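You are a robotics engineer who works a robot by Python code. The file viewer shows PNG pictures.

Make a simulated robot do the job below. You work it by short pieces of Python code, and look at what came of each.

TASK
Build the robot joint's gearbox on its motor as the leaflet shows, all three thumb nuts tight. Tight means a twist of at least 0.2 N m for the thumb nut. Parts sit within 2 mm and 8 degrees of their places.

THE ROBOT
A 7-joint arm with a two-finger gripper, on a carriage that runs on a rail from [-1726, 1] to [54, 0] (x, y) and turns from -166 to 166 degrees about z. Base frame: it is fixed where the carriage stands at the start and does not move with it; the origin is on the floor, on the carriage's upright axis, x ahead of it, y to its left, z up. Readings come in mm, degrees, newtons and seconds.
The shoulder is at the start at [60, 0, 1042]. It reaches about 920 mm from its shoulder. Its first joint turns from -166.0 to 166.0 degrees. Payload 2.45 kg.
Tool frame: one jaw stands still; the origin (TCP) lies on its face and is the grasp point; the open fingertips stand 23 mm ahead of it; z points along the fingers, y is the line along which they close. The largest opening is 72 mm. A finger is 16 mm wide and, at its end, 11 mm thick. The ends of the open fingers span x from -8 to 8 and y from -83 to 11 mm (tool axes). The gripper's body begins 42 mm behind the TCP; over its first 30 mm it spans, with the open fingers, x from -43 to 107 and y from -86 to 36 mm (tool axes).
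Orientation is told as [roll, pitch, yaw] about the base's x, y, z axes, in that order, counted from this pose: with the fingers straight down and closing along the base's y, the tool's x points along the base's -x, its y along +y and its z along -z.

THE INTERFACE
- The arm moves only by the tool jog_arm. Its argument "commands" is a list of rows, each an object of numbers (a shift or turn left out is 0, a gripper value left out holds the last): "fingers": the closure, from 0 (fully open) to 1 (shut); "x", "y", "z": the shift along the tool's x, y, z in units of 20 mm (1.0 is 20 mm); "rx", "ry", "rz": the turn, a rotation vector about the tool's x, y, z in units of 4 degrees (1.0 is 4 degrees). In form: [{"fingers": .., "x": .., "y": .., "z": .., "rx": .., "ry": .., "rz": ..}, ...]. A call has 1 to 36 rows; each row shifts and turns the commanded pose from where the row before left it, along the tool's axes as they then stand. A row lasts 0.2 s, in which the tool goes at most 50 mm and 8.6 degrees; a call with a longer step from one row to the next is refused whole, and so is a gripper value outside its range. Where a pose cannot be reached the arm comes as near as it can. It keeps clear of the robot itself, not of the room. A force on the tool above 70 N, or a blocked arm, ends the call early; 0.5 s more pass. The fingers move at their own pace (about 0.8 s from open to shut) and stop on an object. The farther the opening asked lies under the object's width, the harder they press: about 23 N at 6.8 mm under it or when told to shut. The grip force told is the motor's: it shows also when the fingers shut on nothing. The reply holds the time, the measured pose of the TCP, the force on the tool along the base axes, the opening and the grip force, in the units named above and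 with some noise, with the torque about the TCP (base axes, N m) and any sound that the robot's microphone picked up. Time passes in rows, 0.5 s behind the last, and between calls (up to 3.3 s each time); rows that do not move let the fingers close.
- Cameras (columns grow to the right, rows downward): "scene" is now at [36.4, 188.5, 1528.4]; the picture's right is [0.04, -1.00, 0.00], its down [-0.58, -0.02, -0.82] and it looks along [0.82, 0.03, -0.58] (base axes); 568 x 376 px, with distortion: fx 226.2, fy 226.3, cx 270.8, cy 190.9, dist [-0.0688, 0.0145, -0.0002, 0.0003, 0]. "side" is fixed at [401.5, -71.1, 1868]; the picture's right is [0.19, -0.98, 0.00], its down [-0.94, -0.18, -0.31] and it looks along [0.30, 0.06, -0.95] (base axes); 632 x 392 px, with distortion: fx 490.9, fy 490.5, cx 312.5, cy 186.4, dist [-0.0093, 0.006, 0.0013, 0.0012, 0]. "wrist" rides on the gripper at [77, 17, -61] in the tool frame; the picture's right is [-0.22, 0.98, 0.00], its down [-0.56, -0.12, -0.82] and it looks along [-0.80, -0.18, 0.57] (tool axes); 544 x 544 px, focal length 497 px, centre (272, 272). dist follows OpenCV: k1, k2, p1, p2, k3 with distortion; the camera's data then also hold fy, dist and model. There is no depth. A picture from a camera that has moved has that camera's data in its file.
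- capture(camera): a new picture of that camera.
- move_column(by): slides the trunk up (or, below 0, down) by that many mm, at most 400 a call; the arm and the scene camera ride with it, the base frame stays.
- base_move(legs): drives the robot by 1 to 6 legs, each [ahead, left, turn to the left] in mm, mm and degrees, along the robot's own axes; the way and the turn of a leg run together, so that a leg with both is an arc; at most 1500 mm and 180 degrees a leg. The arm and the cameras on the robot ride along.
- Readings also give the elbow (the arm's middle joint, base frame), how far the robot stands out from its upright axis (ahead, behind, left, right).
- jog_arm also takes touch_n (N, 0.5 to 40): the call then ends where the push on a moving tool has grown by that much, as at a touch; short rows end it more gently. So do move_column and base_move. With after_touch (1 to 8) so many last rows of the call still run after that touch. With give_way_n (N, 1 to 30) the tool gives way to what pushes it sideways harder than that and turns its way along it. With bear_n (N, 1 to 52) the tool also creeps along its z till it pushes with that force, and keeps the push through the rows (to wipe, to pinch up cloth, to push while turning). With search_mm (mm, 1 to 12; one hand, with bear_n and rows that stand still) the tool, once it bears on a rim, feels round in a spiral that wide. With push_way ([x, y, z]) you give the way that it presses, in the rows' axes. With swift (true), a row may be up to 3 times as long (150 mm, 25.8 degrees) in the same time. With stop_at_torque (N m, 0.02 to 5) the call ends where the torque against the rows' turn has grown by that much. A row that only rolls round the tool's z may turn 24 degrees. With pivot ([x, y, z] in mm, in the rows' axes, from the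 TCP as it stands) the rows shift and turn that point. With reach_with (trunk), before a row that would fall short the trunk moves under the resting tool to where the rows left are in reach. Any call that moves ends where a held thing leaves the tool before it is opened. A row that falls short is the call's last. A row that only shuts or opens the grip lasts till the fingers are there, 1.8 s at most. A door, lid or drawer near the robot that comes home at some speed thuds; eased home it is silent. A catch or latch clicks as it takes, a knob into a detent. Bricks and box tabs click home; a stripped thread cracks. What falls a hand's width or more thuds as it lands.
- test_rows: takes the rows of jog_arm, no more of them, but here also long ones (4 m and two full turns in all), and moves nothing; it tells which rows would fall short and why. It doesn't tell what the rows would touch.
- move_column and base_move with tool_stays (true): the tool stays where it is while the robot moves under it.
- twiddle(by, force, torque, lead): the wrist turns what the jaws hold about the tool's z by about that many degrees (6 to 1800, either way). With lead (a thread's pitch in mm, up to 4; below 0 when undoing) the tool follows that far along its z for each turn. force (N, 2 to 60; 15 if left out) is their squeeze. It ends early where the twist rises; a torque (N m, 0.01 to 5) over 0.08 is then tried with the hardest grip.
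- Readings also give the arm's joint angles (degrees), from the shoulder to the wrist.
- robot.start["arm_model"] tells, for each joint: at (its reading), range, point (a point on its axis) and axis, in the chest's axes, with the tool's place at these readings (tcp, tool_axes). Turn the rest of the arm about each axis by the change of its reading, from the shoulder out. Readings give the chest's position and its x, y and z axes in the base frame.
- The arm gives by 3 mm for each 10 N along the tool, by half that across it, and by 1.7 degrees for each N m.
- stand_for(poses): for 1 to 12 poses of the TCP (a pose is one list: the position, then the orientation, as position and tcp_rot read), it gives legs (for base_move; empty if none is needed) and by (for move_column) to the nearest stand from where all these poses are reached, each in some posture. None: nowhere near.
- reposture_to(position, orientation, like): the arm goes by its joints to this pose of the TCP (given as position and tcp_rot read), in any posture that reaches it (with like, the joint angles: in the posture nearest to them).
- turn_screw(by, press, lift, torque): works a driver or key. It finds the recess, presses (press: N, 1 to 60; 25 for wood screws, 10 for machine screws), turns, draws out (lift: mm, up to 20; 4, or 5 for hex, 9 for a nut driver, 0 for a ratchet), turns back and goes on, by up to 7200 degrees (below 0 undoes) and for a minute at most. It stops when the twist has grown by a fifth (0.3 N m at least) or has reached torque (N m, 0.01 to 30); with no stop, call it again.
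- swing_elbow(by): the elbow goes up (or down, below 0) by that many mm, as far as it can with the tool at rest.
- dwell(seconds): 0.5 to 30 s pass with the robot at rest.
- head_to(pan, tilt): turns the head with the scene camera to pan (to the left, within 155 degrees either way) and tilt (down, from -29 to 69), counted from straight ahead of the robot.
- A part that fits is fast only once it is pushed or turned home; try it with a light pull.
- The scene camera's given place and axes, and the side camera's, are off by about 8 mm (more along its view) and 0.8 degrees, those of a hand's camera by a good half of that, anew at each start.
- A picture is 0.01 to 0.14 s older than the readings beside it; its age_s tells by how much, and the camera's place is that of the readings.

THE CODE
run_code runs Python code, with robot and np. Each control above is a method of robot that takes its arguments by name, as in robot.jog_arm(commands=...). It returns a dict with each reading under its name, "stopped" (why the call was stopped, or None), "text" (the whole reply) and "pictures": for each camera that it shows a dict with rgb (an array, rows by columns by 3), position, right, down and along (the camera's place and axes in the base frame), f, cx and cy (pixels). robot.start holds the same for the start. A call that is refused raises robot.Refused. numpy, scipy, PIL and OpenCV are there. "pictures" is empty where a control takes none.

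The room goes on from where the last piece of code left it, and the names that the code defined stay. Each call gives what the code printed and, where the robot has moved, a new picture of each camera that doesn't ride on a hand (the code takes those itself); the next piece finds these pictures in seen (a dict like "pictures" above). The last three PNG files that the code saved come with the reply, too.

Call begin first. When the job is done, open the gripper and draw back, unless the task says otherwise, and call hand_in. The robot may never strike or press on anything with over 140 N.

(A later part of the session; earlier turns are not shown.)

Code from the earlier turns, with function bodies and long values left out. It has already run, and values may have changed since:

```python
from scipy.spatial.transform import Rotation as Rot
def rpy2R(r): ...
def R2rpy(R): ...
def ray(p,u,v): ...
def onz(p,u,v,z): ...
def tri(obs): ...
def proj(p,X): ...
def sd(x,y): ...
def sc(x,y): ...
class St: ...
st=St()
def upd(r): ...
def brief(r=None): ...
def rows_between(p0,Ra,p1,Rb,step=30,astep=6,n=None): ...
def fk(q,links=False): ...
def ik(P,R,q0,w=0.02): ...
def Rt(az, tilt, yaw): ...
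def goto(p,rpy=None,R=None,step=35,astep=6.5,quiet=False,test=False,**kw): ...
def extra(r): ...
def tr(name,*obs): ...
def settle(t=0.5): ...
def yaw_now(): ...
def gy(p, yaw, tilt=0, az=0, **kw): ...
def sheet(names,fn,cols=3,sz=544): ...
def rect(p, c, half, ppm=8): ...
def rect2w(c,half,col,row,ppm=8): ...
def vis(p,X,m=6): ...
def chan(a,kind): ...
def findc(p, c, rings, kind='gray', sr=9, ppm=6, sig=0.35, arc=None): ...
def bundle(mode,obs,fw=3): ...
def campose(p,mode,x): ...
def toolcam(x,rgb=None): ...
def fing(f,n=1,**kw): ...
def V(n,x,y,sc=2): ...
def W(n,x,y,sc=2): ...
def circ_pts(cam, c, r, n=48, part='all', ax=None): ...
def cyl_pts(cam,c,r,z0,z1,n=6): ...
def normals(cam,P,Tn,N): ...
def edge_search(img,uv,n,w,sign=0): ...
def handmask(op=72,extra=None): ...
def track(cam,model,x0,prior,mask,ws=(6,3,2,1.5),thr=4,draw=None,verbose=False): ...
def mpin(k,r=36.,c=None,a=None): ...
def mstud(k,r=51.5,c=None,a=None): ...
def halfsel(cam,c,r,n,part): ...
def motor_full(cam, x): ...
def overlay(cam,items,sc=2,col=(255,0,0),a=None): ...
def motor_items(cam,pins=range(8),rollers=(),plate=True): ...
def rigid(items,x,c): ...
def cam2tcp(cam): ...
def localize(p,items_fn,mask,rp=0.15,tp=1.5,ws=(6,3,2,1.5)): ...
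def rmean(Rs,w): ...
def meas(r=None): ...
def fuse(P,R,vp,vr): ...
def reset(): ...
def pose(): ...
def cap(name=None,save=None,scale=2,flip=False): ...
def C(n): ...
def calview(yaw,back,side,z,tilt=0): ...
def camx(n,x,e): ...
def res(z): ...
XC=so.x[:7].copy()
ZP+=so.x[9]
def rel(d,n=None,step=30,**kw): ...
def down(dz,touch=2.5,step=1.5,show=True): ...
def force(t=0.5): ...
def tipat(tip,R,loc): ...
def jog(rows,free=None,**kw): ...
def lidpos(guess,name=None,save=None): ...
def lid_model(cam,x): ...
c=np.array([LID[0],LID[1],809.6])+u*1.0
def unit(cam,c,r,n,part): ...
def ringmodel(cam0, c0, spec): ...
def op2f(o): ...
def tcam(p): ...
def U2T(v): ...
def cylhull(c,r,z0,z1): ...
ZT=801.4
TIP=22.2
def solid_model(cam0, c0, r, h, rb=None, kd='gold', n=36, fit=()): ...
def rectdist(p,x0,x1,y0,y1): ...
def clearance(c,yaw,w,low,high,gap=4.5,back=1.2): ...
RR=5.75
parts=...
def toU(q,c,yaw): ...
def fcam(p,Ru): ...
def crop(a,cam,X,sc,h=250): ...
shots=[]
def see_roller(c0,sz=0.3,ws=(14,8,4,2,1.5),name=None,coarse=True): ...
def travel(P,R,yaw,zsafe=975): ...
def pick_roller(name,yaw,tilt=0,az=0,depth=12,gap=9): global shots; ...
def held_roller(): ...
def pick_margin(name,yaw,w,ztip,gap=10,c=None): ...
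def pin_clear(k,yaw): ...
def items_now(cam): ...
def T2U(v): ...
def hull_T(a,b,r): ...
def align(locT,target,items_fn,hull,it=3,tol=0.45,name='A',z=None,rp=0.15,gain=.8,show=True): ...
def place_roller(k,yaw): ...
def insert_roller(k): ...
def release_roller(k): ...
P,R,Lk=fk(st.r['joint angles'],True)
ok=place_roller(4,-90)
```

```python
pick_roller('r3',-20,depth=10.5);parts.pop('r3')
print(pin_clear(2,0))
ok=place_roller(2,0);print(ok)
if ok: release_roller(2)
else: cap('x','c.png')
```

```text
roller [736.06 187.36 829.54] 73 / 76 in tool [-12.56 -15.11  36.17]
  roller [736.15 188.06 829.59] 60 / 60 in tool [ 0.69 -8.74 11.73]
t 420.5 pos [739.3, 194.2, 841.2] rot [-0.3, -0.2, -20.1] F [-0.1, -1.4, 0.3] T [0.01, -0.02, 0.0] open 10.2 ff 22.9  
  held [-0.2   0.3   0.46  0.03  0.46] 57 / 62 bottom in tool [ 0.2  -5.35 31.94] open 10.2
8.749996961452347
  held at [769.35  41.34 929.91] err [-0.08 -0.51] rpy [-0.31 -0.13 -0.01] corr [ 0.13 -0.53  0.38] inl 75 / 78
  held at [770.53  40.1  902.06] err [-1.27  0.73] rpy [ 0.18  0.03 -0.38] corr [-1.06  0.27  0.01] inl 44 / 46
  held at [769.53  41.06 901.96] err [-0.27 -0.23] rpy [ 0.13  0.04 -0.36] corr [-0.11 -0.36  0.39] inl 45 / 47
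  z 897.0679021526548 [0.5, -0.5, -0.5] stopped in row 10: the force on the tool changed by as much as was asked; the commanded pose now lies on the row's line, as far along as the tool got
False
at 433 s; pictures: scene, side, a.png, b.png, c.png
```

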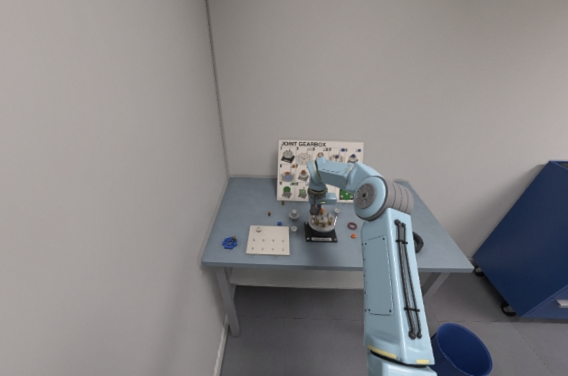

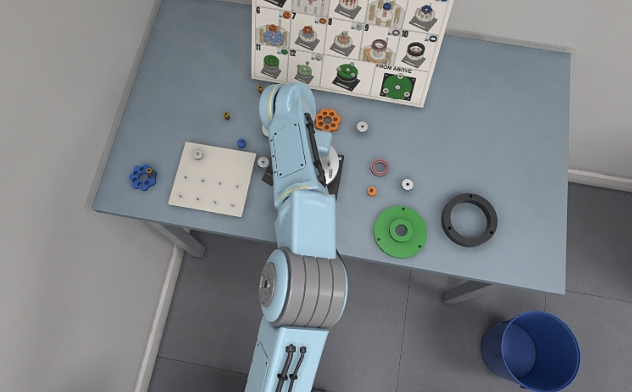

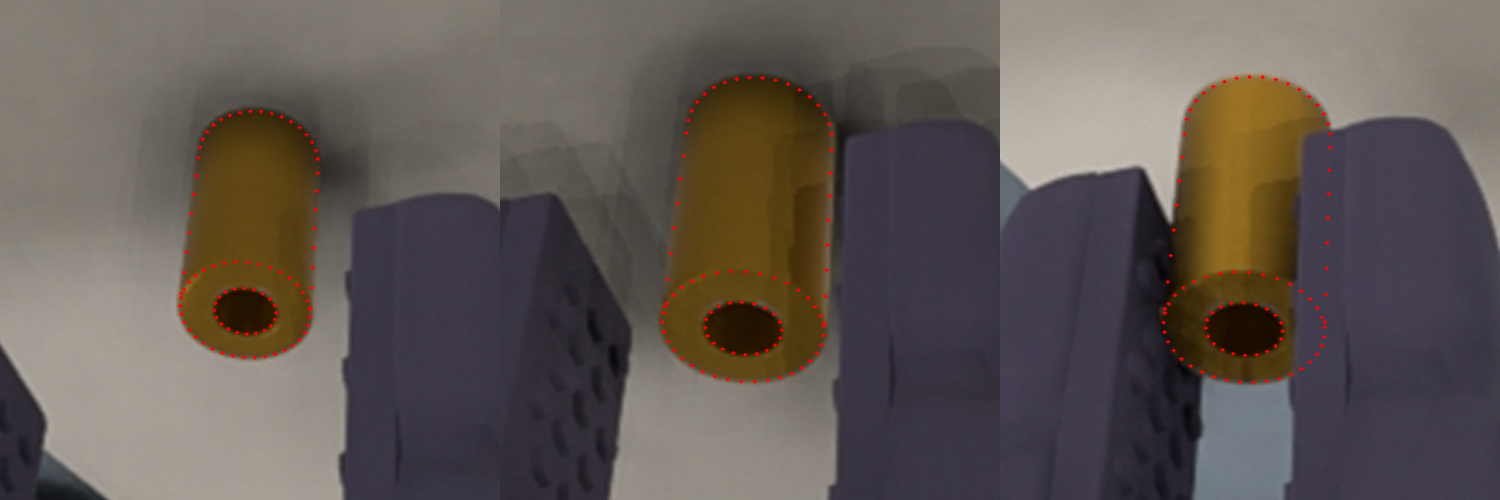

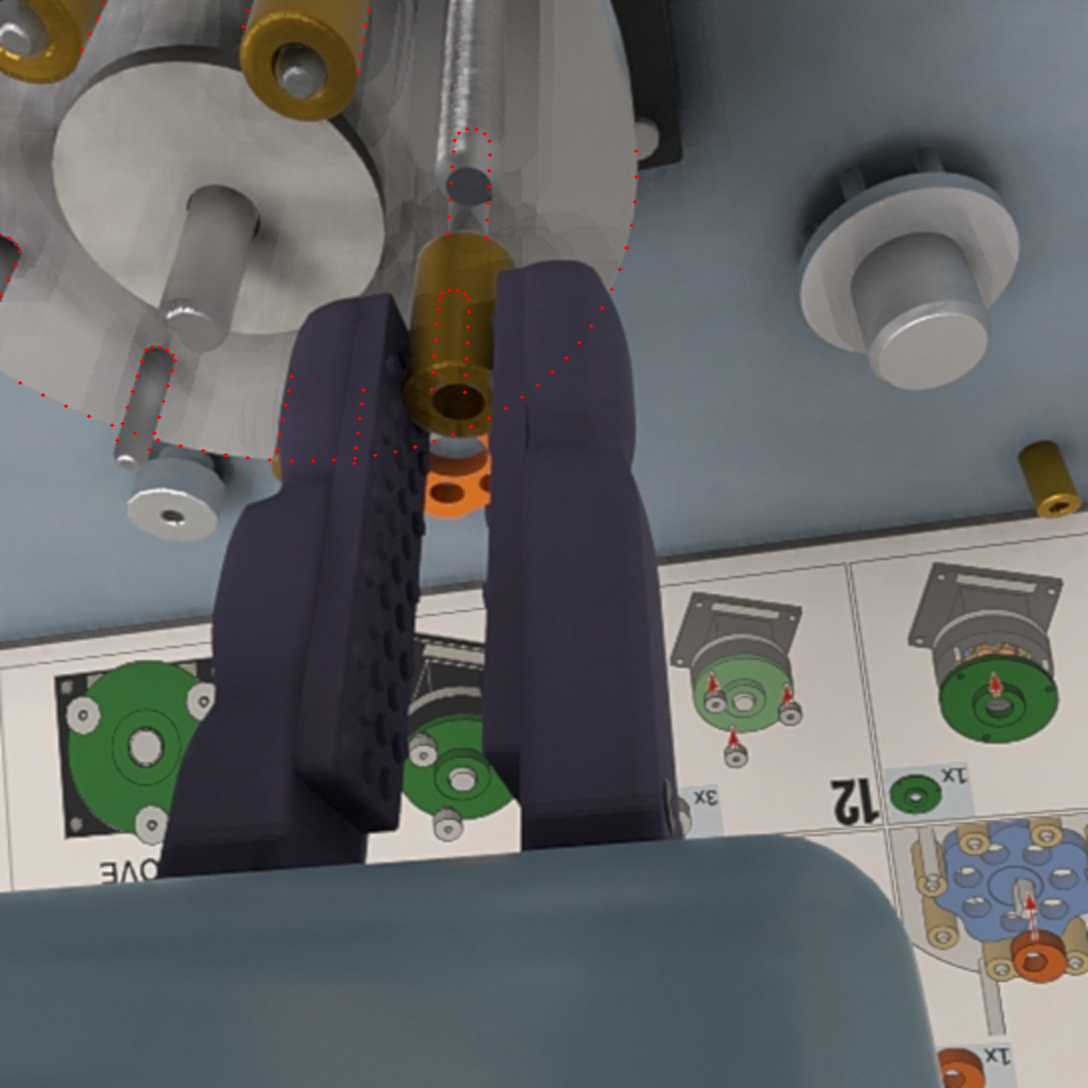

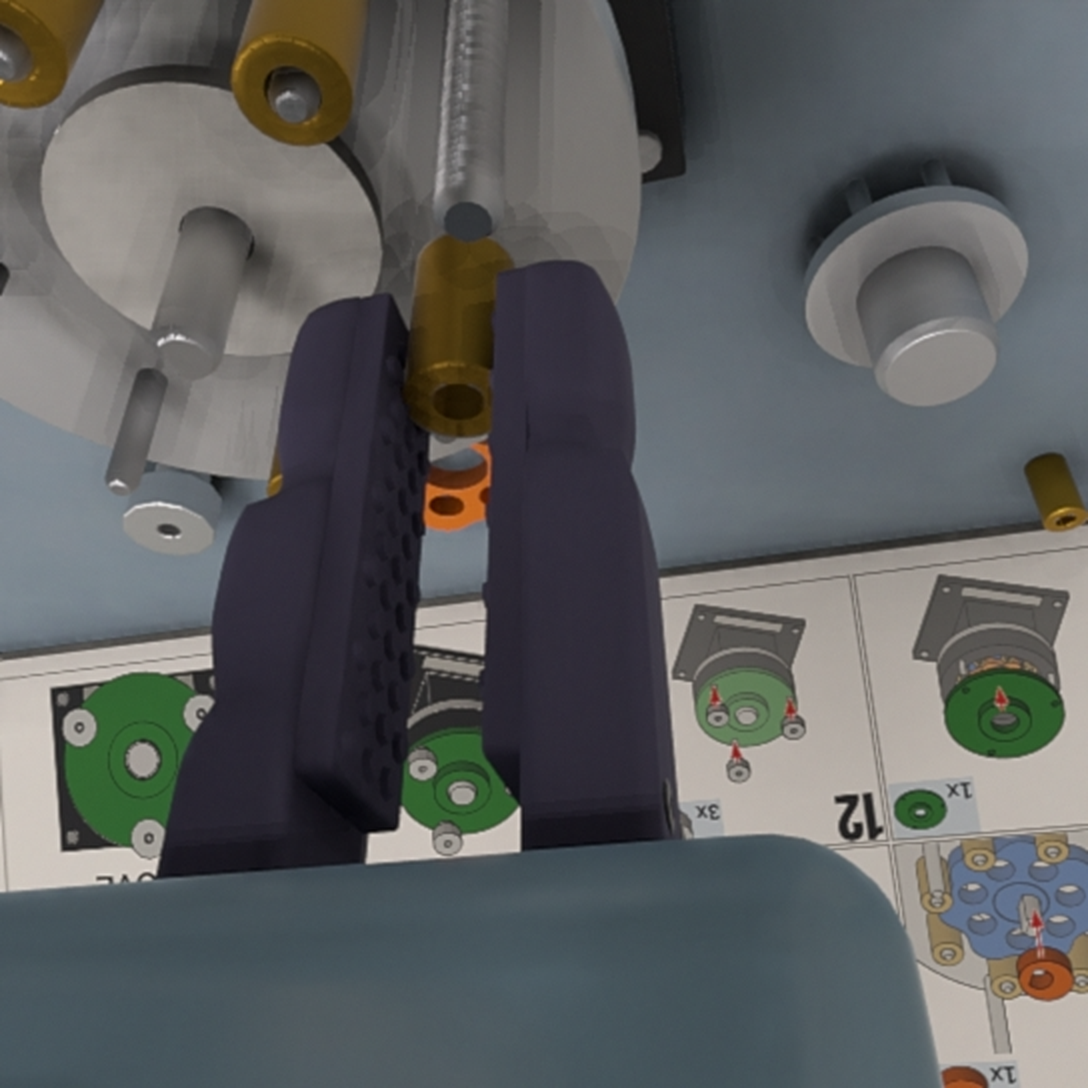

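```python
h=st.hold
def feel_down(loc,zgoal,fmax=7,step=.8,n=14,k=0.12):
    for i in range(n):
        z=(st.P+st.R@loc)[2]
        if z<=zgoal: return True
        F=force();print('  z %.1f'%z,F,st.r['torque'])
        lat=np.clip(F[:2]*k*2,-.6,.6)*(np.linalg.norm(F[:2])>.7)
        rel([lat[0],lat[1],-step if F[2]<fmax else 0],free=True)
    return False
print(feel_down(h['bot'],891))
print(force())
```

```text
z 897.1 [ 0.47 -0.25 -0.63] [-0.01, -0.03, -0.01]
  z 896.3 [ 2.87 -0.55 -0.23] [-0.03, -0.11, -0.01]
  z 895.5 [ 0.14 -0.29 -0.22] [-0.03, -0.04, 0.02]
  z 894.7 [ 0.3  -0.12 -0.42] [0.02, -0.02, 0.03]
  z 893.9 [ 0.23 -0.24 -0.37] [0.01, -0.02, 0.03]
  z 893.1 [ 0.17  0.   -0.24] [0.0, 0.0, 0.02]
  z 892.3 [ 0.54 -1.93 -0.05] [-0.06, -0.02, 0.02]
  z 891.5 [ 0.24 -1.3   0.1 ] [-0.03, 0.02, 0.05]
True
[ 0.22 -0.53 -0.45]
at 440 s; pictures: scene, side
```

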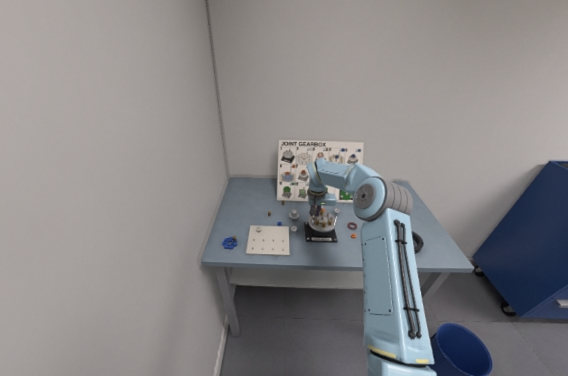

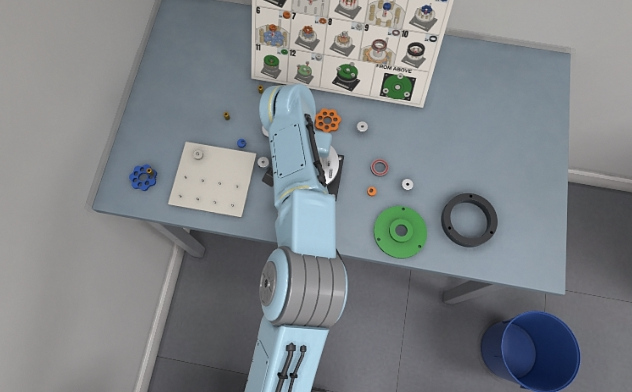

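```python
def insert_roller(k):
    h=st.hold;z0=(st.P+st.R@h['bot'])[2]
    if z0>893:
        r=down(z0-893,touch=4,step=.8,show=False);z=(st.P+st.R@h['bot'])[2];print('  z',z,r['wrist_force'],r['stopped'] is not None)
        if r['stopped'] and not feel_down(h['bot'],893,n=10): return False
    z=(st.P+st.R@h['bot'])[2]
    r=down(z-879,touch=5,step=2,show=False);z=(st.P+st.R@h['bot'])[2];print('  z',z,r['wrist_force'],r['stopped'] is not None)
    if r['stopped'] and not feel_down(h['bot'],880): return False
    z=(st.P+st.R@h['bot'])[2]
    r=down(z-ZP+2.5,touch=3,step=.6,show=False);z=(st.P+st.R@h['bot'])[2];print('  z',z,force(),r['stopped'] is not None)
    return True
ok=insert_roller(2);print(ok)
if ok:
    release_roller(2)
    pick_roller('r5',10,depth=11.5);parts.pop('r5');print(st.r['stands out'])
```

```text
z 879.4344883518802 [0.6, -0.5, 0.6] False
  z 874.8010093857376 [-0.37 -0.18  2.59] False
True
t 448.1 pos [768.7, 48.1, 958.1] rot [0.6, 0.0, 0.0] F [0.6, -0.4, -0.2] T [0.03, 0.02, -0.01] open 15.4 ff 0.0  
  roller [702.28 364.32 830.2 ] 71 / 75 in tool [-11.91 -12.51  36.33]
  roller [702.6  364.61 829.59] 59 / 65 in tool [-0.16 -8.99 11.42]
t 460.2 pos [701.6, 369.9, 840.8] rot [0.1, -0.4, 9.9] F [0.1, 0.1, 0.4] T [0.0, -0.01, -0.01] open 10.5 ff 23.0  
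  held [-0.4   0.36  0.07 -0.95 -0.21] 52 / 62 bottom in tool [ 0.19 -5.44 31.33] open 10.5
[707.0, 1987.0, 431.0, 219.0]
at 462 s; pictures: scene, side, c.png, a.png
```

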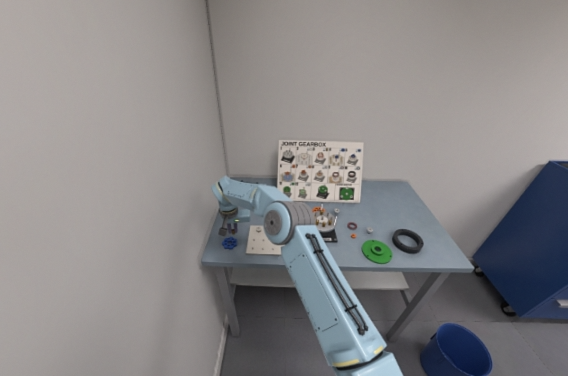

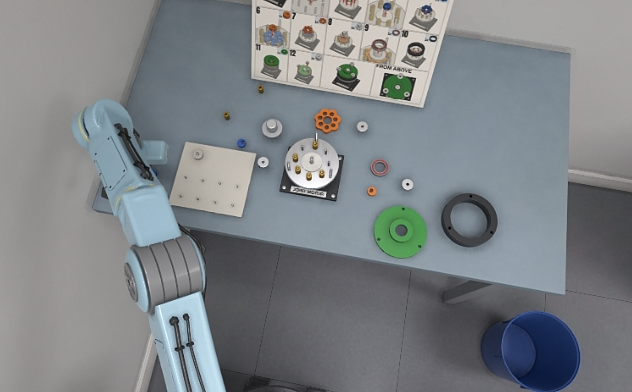

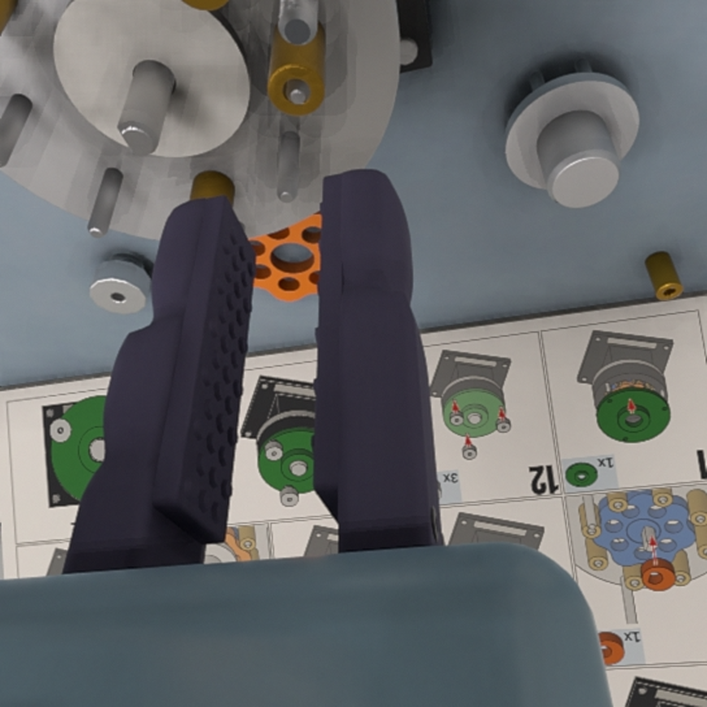

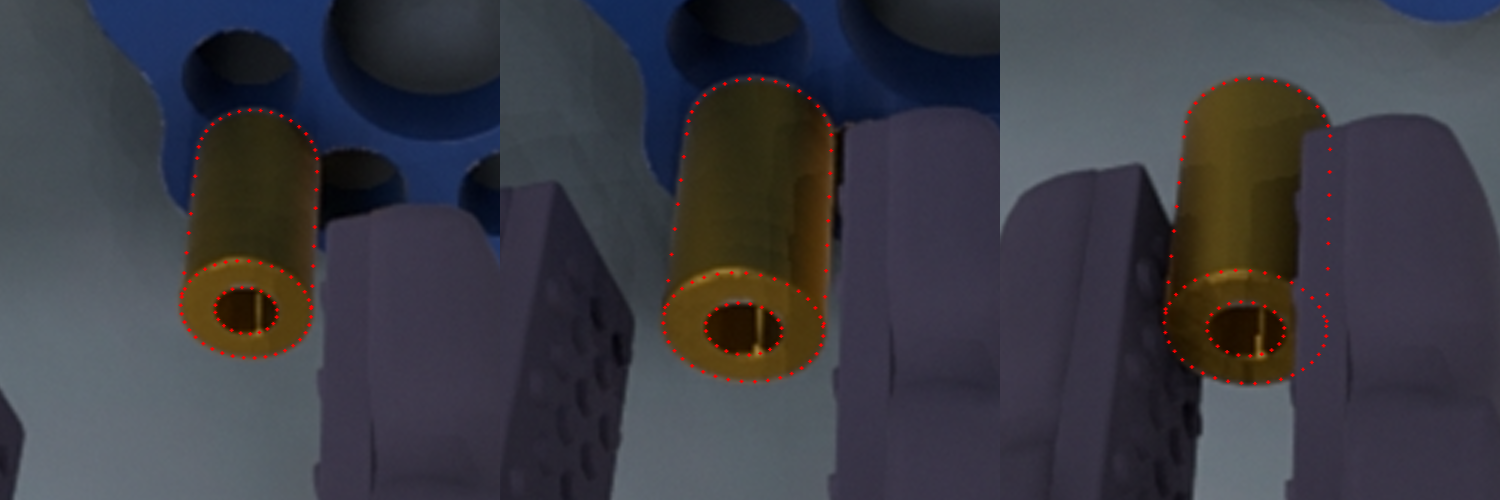

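```python
print(pin_clear(6,0))
ok=place_roller(6,0);print(ok)
if ok: release_roller(6)
else: cap('x','c.png')
```

```text
11.201509773301154
  held at [769.14 -31.13 929.95] err [ 0.1  -0.04] rpy [ 0.28  0.02 -0.11] corr [ 0.51 -0.2   0.18] inl 71 / 74
  held at [769.5  -31.02 901.54] err [-0.26 -0.15] rpy [ 0.24 -0.03 -0.09] corr [ 0.01 -0.19  0.27] inl 62 / 62
  z 893.0285953353293 [0.1, -1.6, 0.2] False
  z 879.1417626470226 [0.2, -0.4, -0.5] False
  z 876.6809460117557 [-0.39 -0.03  0.27] True
True
t 481.1 pos [769.2, -25.1, 958.3] rot [0.1, 0.1, 0.2] F [-0.5, -0.4, 0.2] T [0.01, 0.01, 0.02] open 15.2 ff 0.0
at 481 s; pictures: scene, side, b.png, c.png
```

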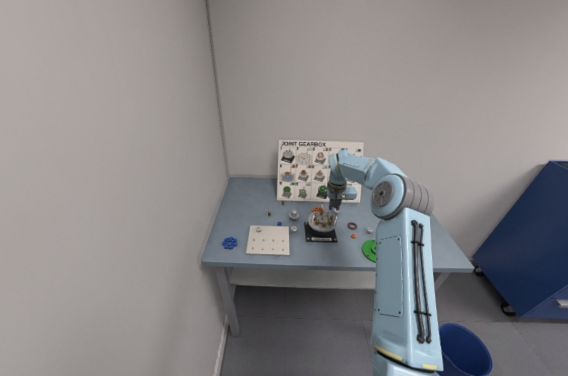

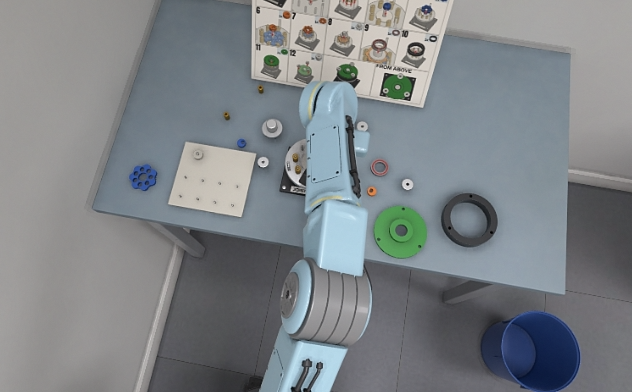

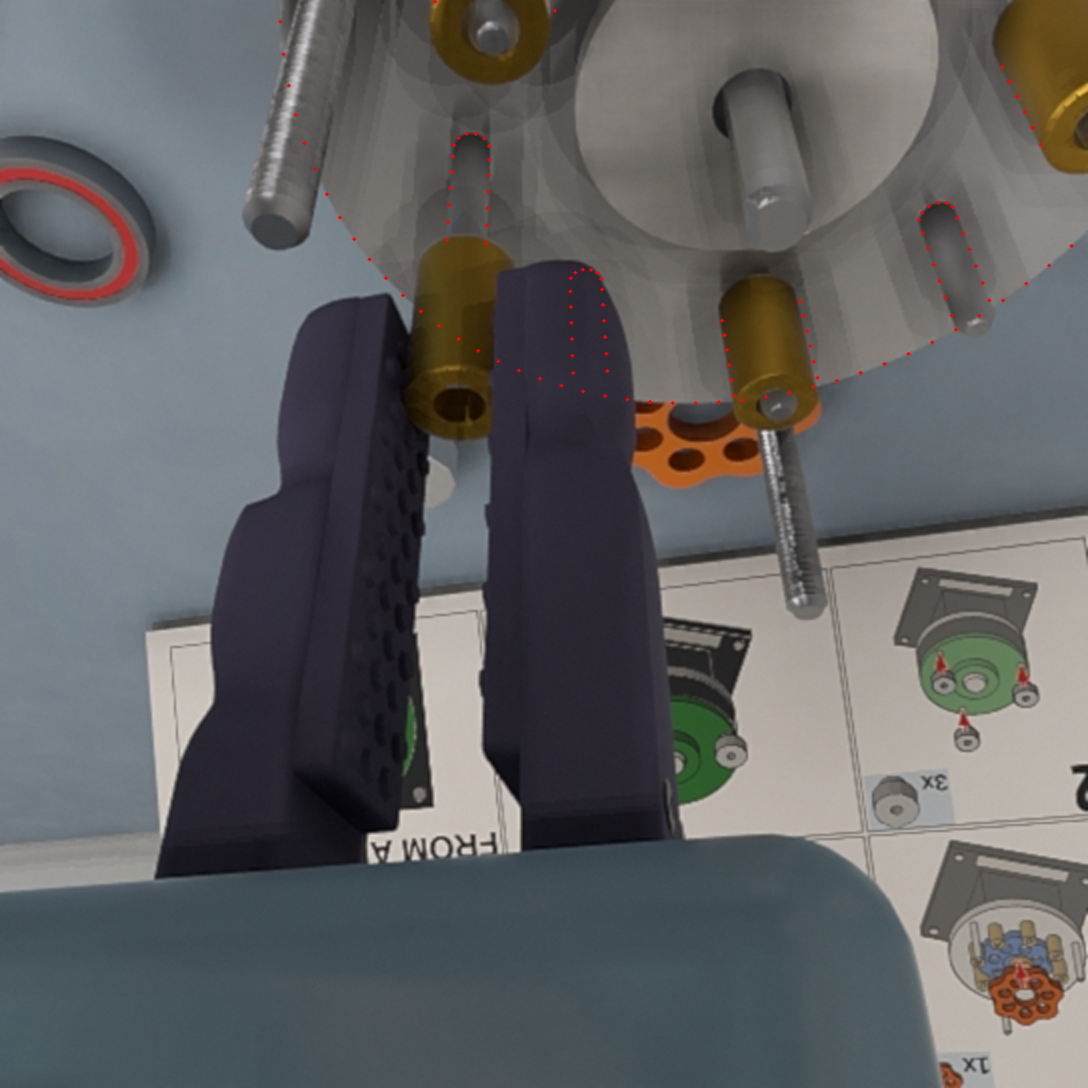

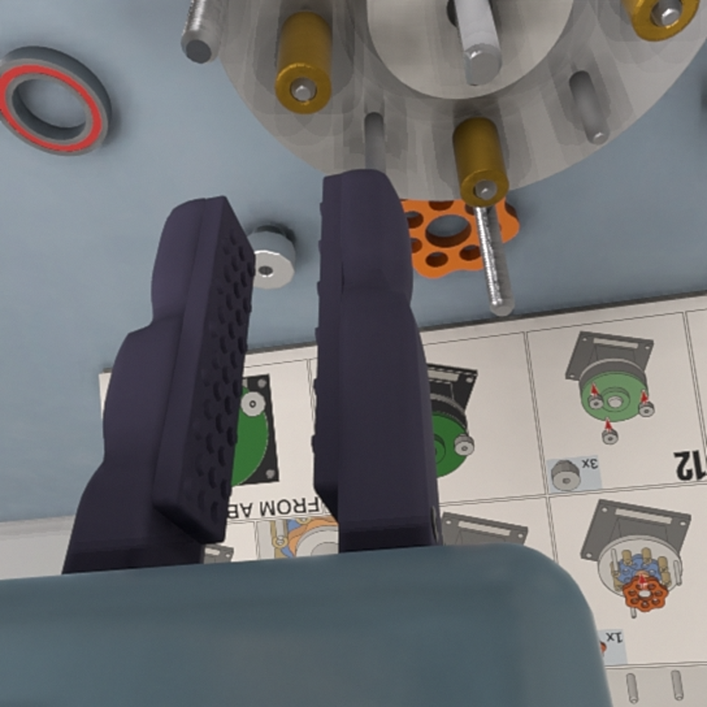

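```python
def put_down(xy,dyaw,bot,w,zsafe=985,zsurf=None):
    h=st.hold;R=Rot.from_euler('z',dyaw,degrees=True).as_matrix()@h['Ru'];zs=ZT if zsurf is None else zsurf
    travel(np.array([*xy,zs+25])-R@bot,R,h['yaw']+dyaw,zsafe=zsafe)
    goto(np.array([*xy,zs+4])-R@bot,R=R,step=5,quiet=True)
    r=down(8,touch=2.5,step=.6,show=False);print('  down at',st.P+st.R@bot,force(),r['stopped'] is not None)
    c=st.P+st.R@bot
    fing(op2f(w+8),2);rel(st.R[:,1]*3,n=2);rel([0,0,25],n=5);rel([0,0,20]);cap('pd','c.png',1.3)
    return c
pick_roller('r2',-163.3,23,16.7,depth=11)
print(st.r['joint angles'])
c=put_down([632,-30],0,st.hold['bot'],11.5)
parts['r2']=(c[:2],6,822.2)
```

```text
>> out of reach, approached as far as the arm can: row 13 (row 13: the arm is stretched; short by 10.0 mm and 6.0 degrees)
Traceback (most recent call last):
  File "code58", line 10, in <module>
    pick_roller('r2',-163.3,23,16.7,depth=11)
    ~~~~~~~~~~~^^^^^^^^^^^^^^^^^^^^^^^^^^^^^^
  File "code46", line 55, in pick_roller
    travel(at(c,7,depth+14)-fx*(12 if tilt<25 else 0),R,yaw)
    ~~~~~~^^^^^^^^^^^^^^^^^^^^^^^^^^^^^^^^^^^^^^^^^^^^^^^^^^
  File "code46", line 43, in travel
    if r['stopped'] or 'out of reach' in r['text']: raise RuntimeError('travel stopped')
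                                                    ^^^^^^^^^^^^^^^^^^^^^^^^^^^^^^^^^^^^
RuntimeError: travel stopped
at 488 s; pictures: scene, side
```

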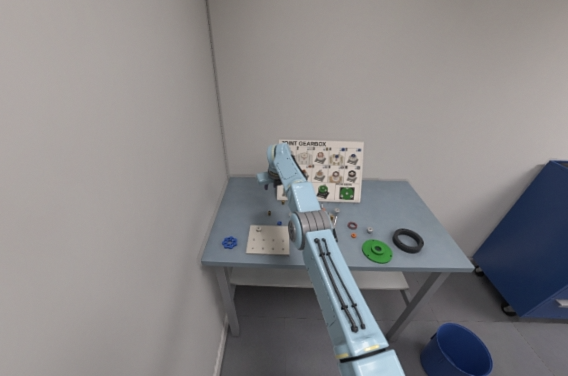

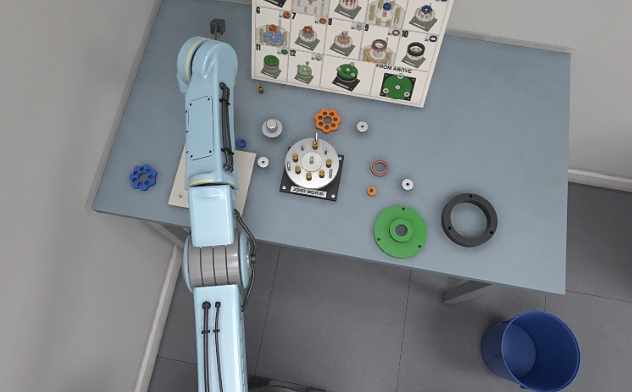

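```python
brief();print(st.r['joint angles'])
st.yaw=-163.3
def pick_roller(name,yaw,tilt=0,az=0,depth=12,gap=9,zsafe=975):
    global shots;shots=[]
    c=np.array([*parts[name][0],parts[name][2]],float);R=Rt(az,tilt,yaw)
    ey=R[:,1];fx=-np.array([R[0,0],R[1,0],0]);fx/=np.linalg.norm(fx)
    gp=np.array([0,0,TIP]) if tilt==0 else np.array([0,0,TIP-3])
    def at(c,side,up=0): return c-[0,0,depth-up]+ey*(RR+side)-R@gp
    fing(op2f(2*RR+gap+8))
    travel(at(c,7,depth+16)-fx*(12 if tilt==0 else -4),R,yaw,zsafe)
    c,info=see_roller(c)
    if info['inl']<35: raise RuntimeError('poor fit')
    fing(op2f(2*RR+gap))
    goto(at(c,3.5,depth+10),R=R,quiet=True,step=8);r=goto(at(c,3.5),R=R,quiet=True,step=4,touch_n=3)
    if r['stopped'] or 'out of reach' in r['text']: raise RuntimeError('touched')
    c,info=see_roller(c,coarse=False,ws=(8,4,2,1.5))
    goto(at(c,0.5),R=R,quiet=True,step=1.5)
    fing(op2f(2*RR+1.0),1);fing(1,2);brief()
    st.hold=dict(Ru=st.R.copy(),yaw=yaw,top=c-st.P-ey*((c-st.P)@ey+RR))
    rel([0,0,15],n=5);rel([0,0,25],n=2)
    return held_roller()
goto([835,215,965],R=Rt(16.7,27,-163.3))
pick_roller('r2',-163.3,27,16.7,depth=10,zsafe=960)
print(st.r['joint angles'])
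```

```text
t 488.3 pos [876.0, 208.5, 973.3] rot [2.2, 22.4, -156.9] F [-0.8, 0.0, 0.5] T [-0.01, 0.04, -0.02] open 28.5 ff 0.1  
[-14.7, 74.3, 3.2, 13.4, -26.1, 82.8, 149.0]
t 489.5 pos [834.7, 215.8, 965.6] rot [-0.2, 26.9, -163.1] F [-0.2, 0.4, 0.9] T [0.0, 0.0, 0.02] open 28.5 ff 0.1  
  roller [873.17 228.53 823.58] 52 / 64 in tool [ -3.41 -12.11  34.01]
  roller [873.47 228.08 823.33] 39 / 41 in tool [ 4.54 -8.94 10.58]
t 498.3 pos [866.2, 220.7, 831.7] rot [0.3, 26.6, -163.3] F [0.3, -0.4, -0.4] T [0.01, 0.01, -0.01] open 10.8 ff 22.8  
  held [-0.04  0.5  -0.27 -0.13  0.06] 36 / 37 bottom in tool [-4.97 -5.23 28.98] open 10.8
[-18.7, 69.3, -6.9, 44.6, -3.0, 46.2, 163.4]
at 500 s; pictures: scene, side, a.png
```

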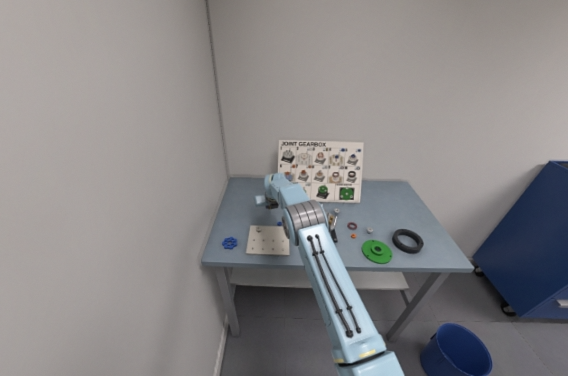

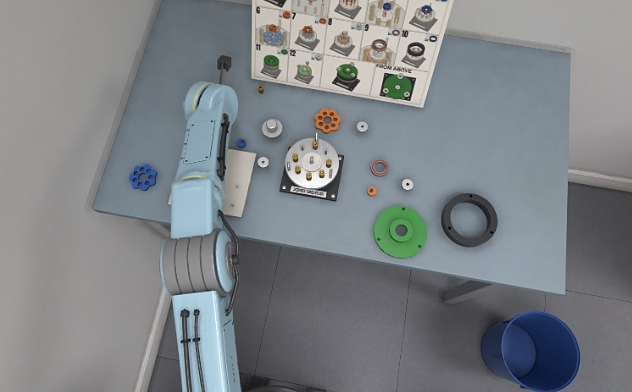

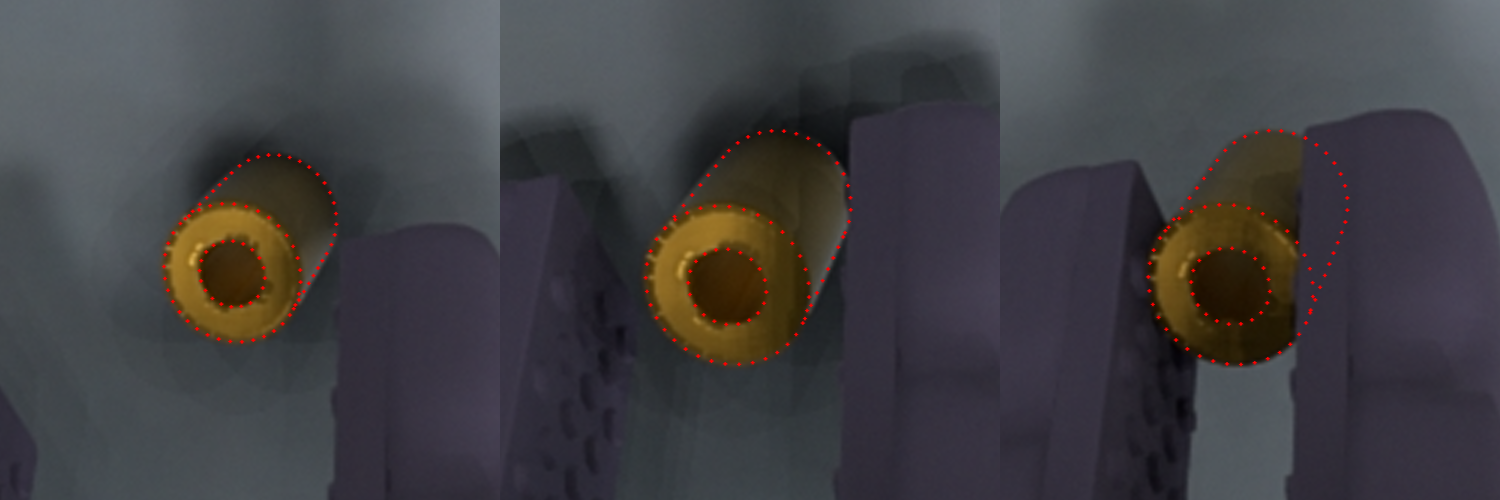

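```python
c=put_down([630,-30],0,st.hold['bot'],11.5,zsafe=975)
parts['r2']=(c[:2],6,822.2);print(st.r['joint angles'],st.r['elbow'])
```

```text
down at [629.9  -29.47 802.9 ] [-0.06  0.1  -0.09] True
[23.5, 38.6, 19.9, 119.4, 20.4, -0.9, 133.0] [375.3, -99.6, 1313.0]
at 514 s; pictures: scene, side, c.png
```

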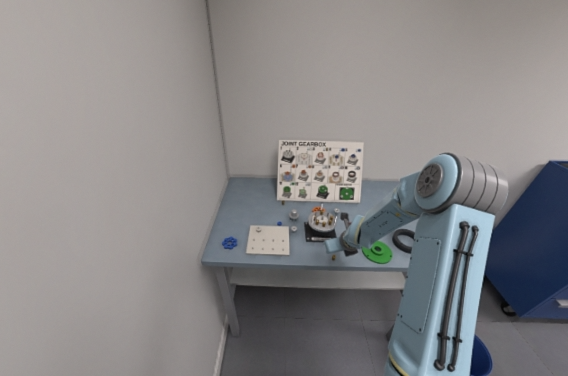

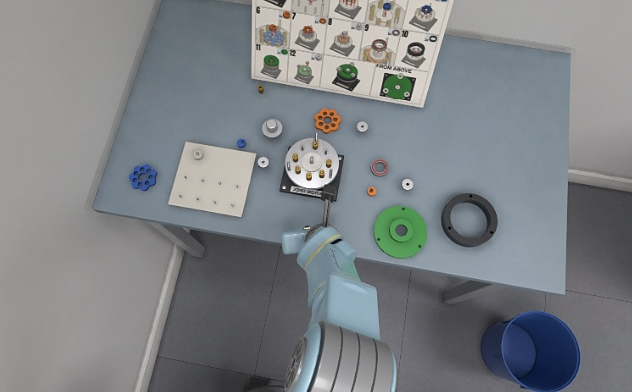

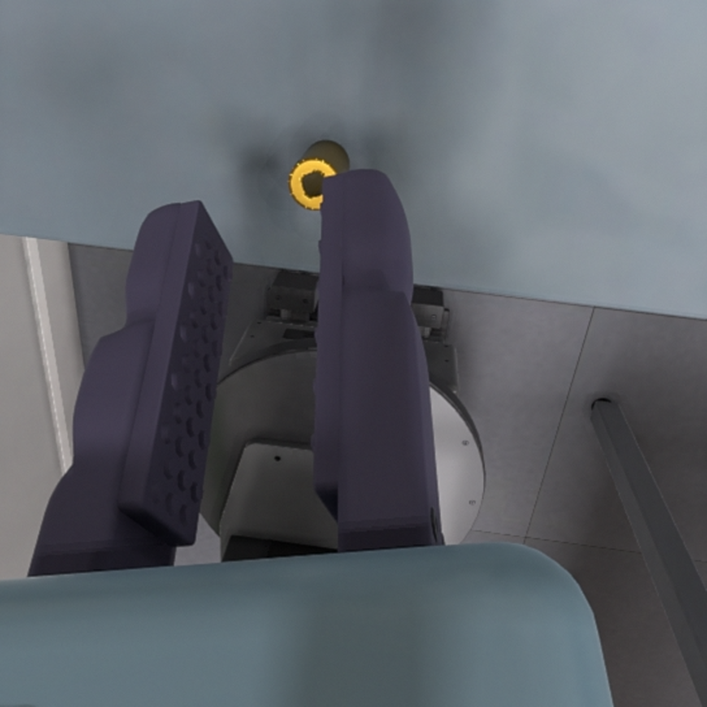

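```python
def hub_model(cam0,c0,npin=7):
    tf,df=unit(cam0,c0,22,72,'all');tn,dn=unit(cam0,c0,22,72,'near');ts,ds=unit(cam0,c0,12,36,'far');tb,db=unit(cam0,c0,12,36,'near')
    v=np.array(c0[:2])-cam0['position'][:2];v/=np.linalg.norm(v)
    keep=df[:,:2]@v<0.75
    def m(cam,x):
        # x: cx,cy,z flange top, r flange, flange thickness, r shaft, shaft height
        c=np.array(x[:3]);out=[((c+df*x[3])[keep],tf[keep],df[keep],'gray',0),(c-[0,0,x[4]]+dn*x[3],tn,dn,'gray',0),(c+[0,0,x[6]]+ds*x[5],ts,ds,'gray',0),(c+db*x[5],tb,db,'gray',0),(*cyl_pts(cam,c,x[5],c[2]+2,c[2]+x[6]-2,6),'gray',0)]
        return out
    return m
ims=[]
for n in('W1','W3','K7','K3','x'):
    cam=C(n);c0=[858.3,114.7,824];m=hub_model(cam,c0)
    x,info=track(cam,m,[*c0,22.5,5,12.3,19],[2,2,2,1,2,1,3],handmask(),ws=(5,3,2,1.5));print(n,x,info['n'],info['inl'])
    ims.append(crop(overlay(cam,m(cam,x),4),cam,x[:3],4,280))
sheet(ims,'a.png',3,560)
```

```text
W1 [857.55 115.25 821.65  23.47   0.02  12.42  24.31] 99 98
W3 [857.66 114.62 821.59  23.43   0.03  12.43  23.61] 101 98
K7 [855.02 114.25 823.18  23.25   0.04  12.43  22.13] 128 126
K3 [856.95 114.55 823.63  23.3    0.04  12.38  21.52] 128 124
x [855.58 114.68 823.37  23.2    0.02  12.3   22.26] 129 127
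at 514 s; pictures: a.png
```

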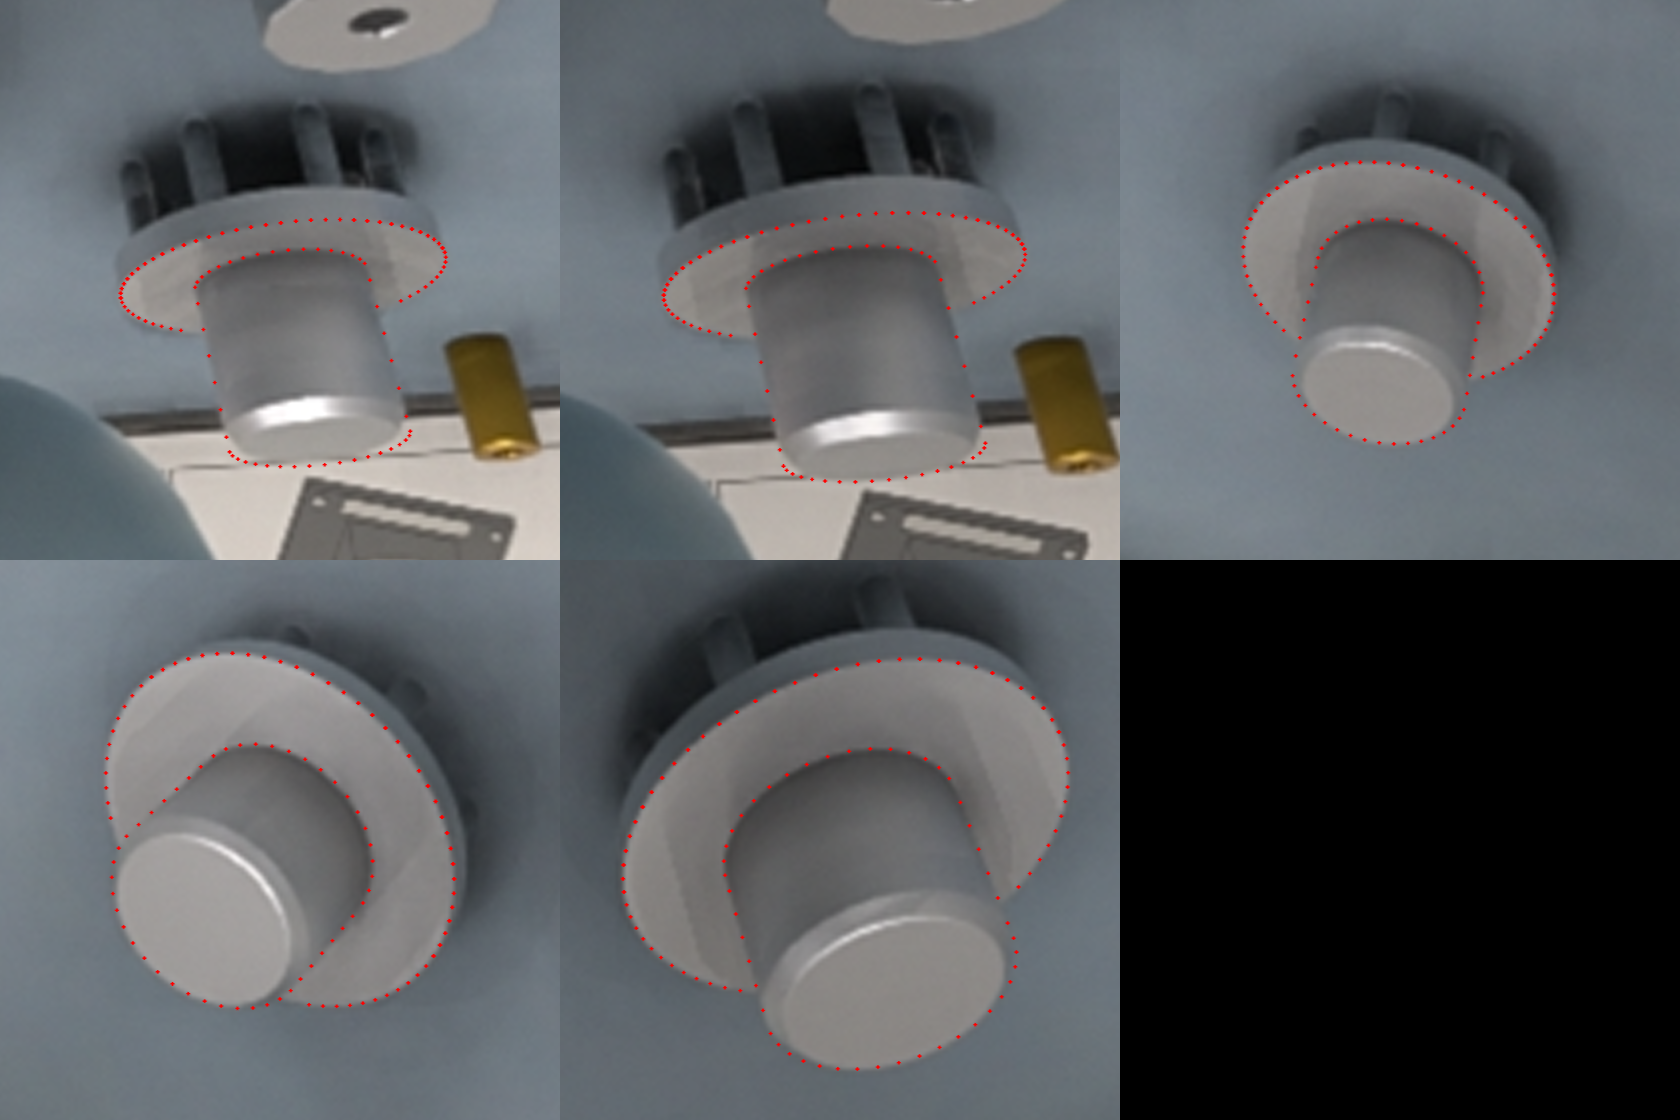

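```python
HF=821.6;HH=24.8
def hub_m(cam0,c0):
    tf,df=unit(cam0,c0,22,72,'all');ts,ds=unit(cam0,c0,12,36,'near');tb,db=unit(cam0,c0,12,36,'near')
    v=np.array(c0[:2])-cam0['position'][:2];v/=np.linalg.norm(v);keep=df[:,:2]@v<0.7
    def m(cam,x):
        c=np.array(x[:3])-[0,0,HH]
        return [((c+df*23.45)[keep],tf[keep],df[keep],'gray',0),(c+db*12.45,tb,db,'gray',0),(*cyl_pts(cam,c,12.45,c[2]+2,c[2]+HH-4,8),'gray',0)]
    return m
def see(mfn,c0,sz=0.5,ws=(10,6,3,2,1.5),name=None,x0=(),pr=(),h=270,sc=2):
    settle();p=cap(name);cam=campose(p,'tcp',XC);c0=np.array(c0,float)
    m=mfn(cam,c0)
    x,info=track(cam,m,[*c0,*x0],[3,3,sz,*pr],handmask(st.r['opening']),ws=ws)
    print('  seen',x,info['inl'],'/',info['n'],'in tool',st.R.T@(x[:3]-st.P))
    shots.append(crop(overlay(cam,m(cam,x),sc),cam,x[:3]-[0,0,5],sc,h))
    return x,info
def pick_round(name,mfn,r,yaw,tilt=0,az=0,depth=12,gap=10,zsafe=975,back=12,lift=40,x0=(),pr=(),sc=2,grip=1):
    global shots;shots=[]
    c=np.array([*parts[name][0],parts[name][2]],float);R=Rt(az,tilt,yaw)
    ey=R[:,1];fx=-np.array([R[0,0],R[1,0],0]);fx/=np.linalg.norm(fx)
    gp=np.array([0,0,TIP]) if tilt==0 else np.array([-3,0,TIP])
    def at(c,side,up=0): return c[:3]-[0,0,depth-up]+ey*(r+side)-R@gp
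    fing(op2f(min(72,2*r+gap+8)))
    travel(at(c,7,depth+16)-fx*(back if tilt==0 else -3),R,yaw,zsafe)
    x,info=see(mfn,c,x0=x0,pr=pr,sc=sc)
    if info['inl']<30 or info['inl']<0.7*info['n']: sheet(shots,'a.png',3,540);raise RuntimeError('poor fit')
    fing(op2f(min(72,2*r+gap)))
    goto(at(x,3.5,depth+8),R=R,quiet=True,step=8);rr=goto(at(x,3.5),R=R,quiet=True,step=3,touch_n=3)
    if rr['stopped'] or 'out of reach' in rr['text']: cap('x','c.png');raise RuntimeError('touched')
    x,info=see(mfn,x[:3],ws=(6,3,2,1.5),x0=x[3:],pr=pr,sc=sc)
    goto(at(x,0.5),R=R,quiet=True,step=1.5)
    fing(op2f(2*r+1.0),1);fing(grip,2);brief();c=x[:3]
    st.hold=dict(Ru=st.R.copy(),yaw=yaw,top=c-st.P-ey*((c-st.P)@ey+r),x=x[3:],height=c[2]-ZT)
    rel([0,0,12],n=4);rel([0,0,lift-12],n=2);print('  weight',force())
    return held(mfn,pr,sc)
def held(mfn,pr=(),sc=2,tiltp=1.0):
    h=st.hold;p=cap('held');cam=fcam(p,h['Ru']);c0=h['top'];m0=mfn(cam,c0);ey=h['Ru'][:,1];ex=np.cross(ey,[0,0,1.])
    def geo(x):
        c=c0+ex*x[0]+ey*x[1]+[0,0,x[2]];return c,Rot.from_rotvec(ey*x[3]+ex*x[4],degrees=True).as_matrix()
    def m(cam,x):
        c,Rr=geo(x);return [((P-c)@Rr.T+c,t,N,k,s_) for P,t,N,k,s_ in m0(cam,[*c,*x[5:]])]
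    x,info=track(cam,m,[0,0,0,0,0,*h['x']],[1,.4,.5,tiltp,.6*tiltp,*pr],handmask(st.r['opening']),ws=(6,3,2,1.5))
    c,Rr=geo(x);h['topT']=h['Ru'].T@c;h['bot']=h['Ru'].T@(c+Rr@[0,0,-h['height']]);h['Rr']=Rr;h['x']=x[5:]
    print('  held',x,info['inl'],'/',info['n'],'top',h['topT'],'bottom',h['bot'],'open',st.r['opening'])
    shots.append(crop(overlay(cam,m(cam,x),sc),cam,c-[0,0,5],sc,270));sheet(shots[-3:],'a.png',3,540)
    return x
goto([620,-20,975],R=Rt(10,14,-168));st.yaw=-168;print(st.r['joint angles'])
parts['hub']=([857.5,114.6],24,HF+HH)
pick_round('hub',hub_m,12.45,-168,14,12,depth=15,zsafe=965);print(st.r['joint angles'])
```

```text
t 515.0 pos [619.8, -19.8, 975.8] rot [0.5, 14.1, -168.0] F [0.2, 0.1, 0.5] T [0.05, -0.01, 0.03] open 20.2 ff 0.1  
[-3.3, 27.1, -8.8, 110.5, 6.0, 34.4, 143.2]
  seen [857.42 115.57 847.4 ] 66 / 67 in tool [ -3.68 -20.03  37.82]
  seen [857.41 115.13 846.88] 27 / 28 in tool [  0.11 -15.29   7.85]
t 525.9 pos [857.1, 103.6, 853.6] rot [0.0, 14.0, -168.3] F [-1.1, 0.2, 0.0] T [0.01, 0.06, -0.03] open 23.6 ff 22.7  
  weight [-0.34 -0.26 -0.8 ]
  held [ 0.21  0.3  -0.92  0.11  0.3 ] 32 / 32 top [  0.2  -12.15   8.49] bottom [-10.71 -11.91  52.63] open 23.6
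[-11.3, 68.4, -12.1, 40.8, -4.4, 67.9, 151.6]
at 528 s; pictures: scene, side, a.png
```

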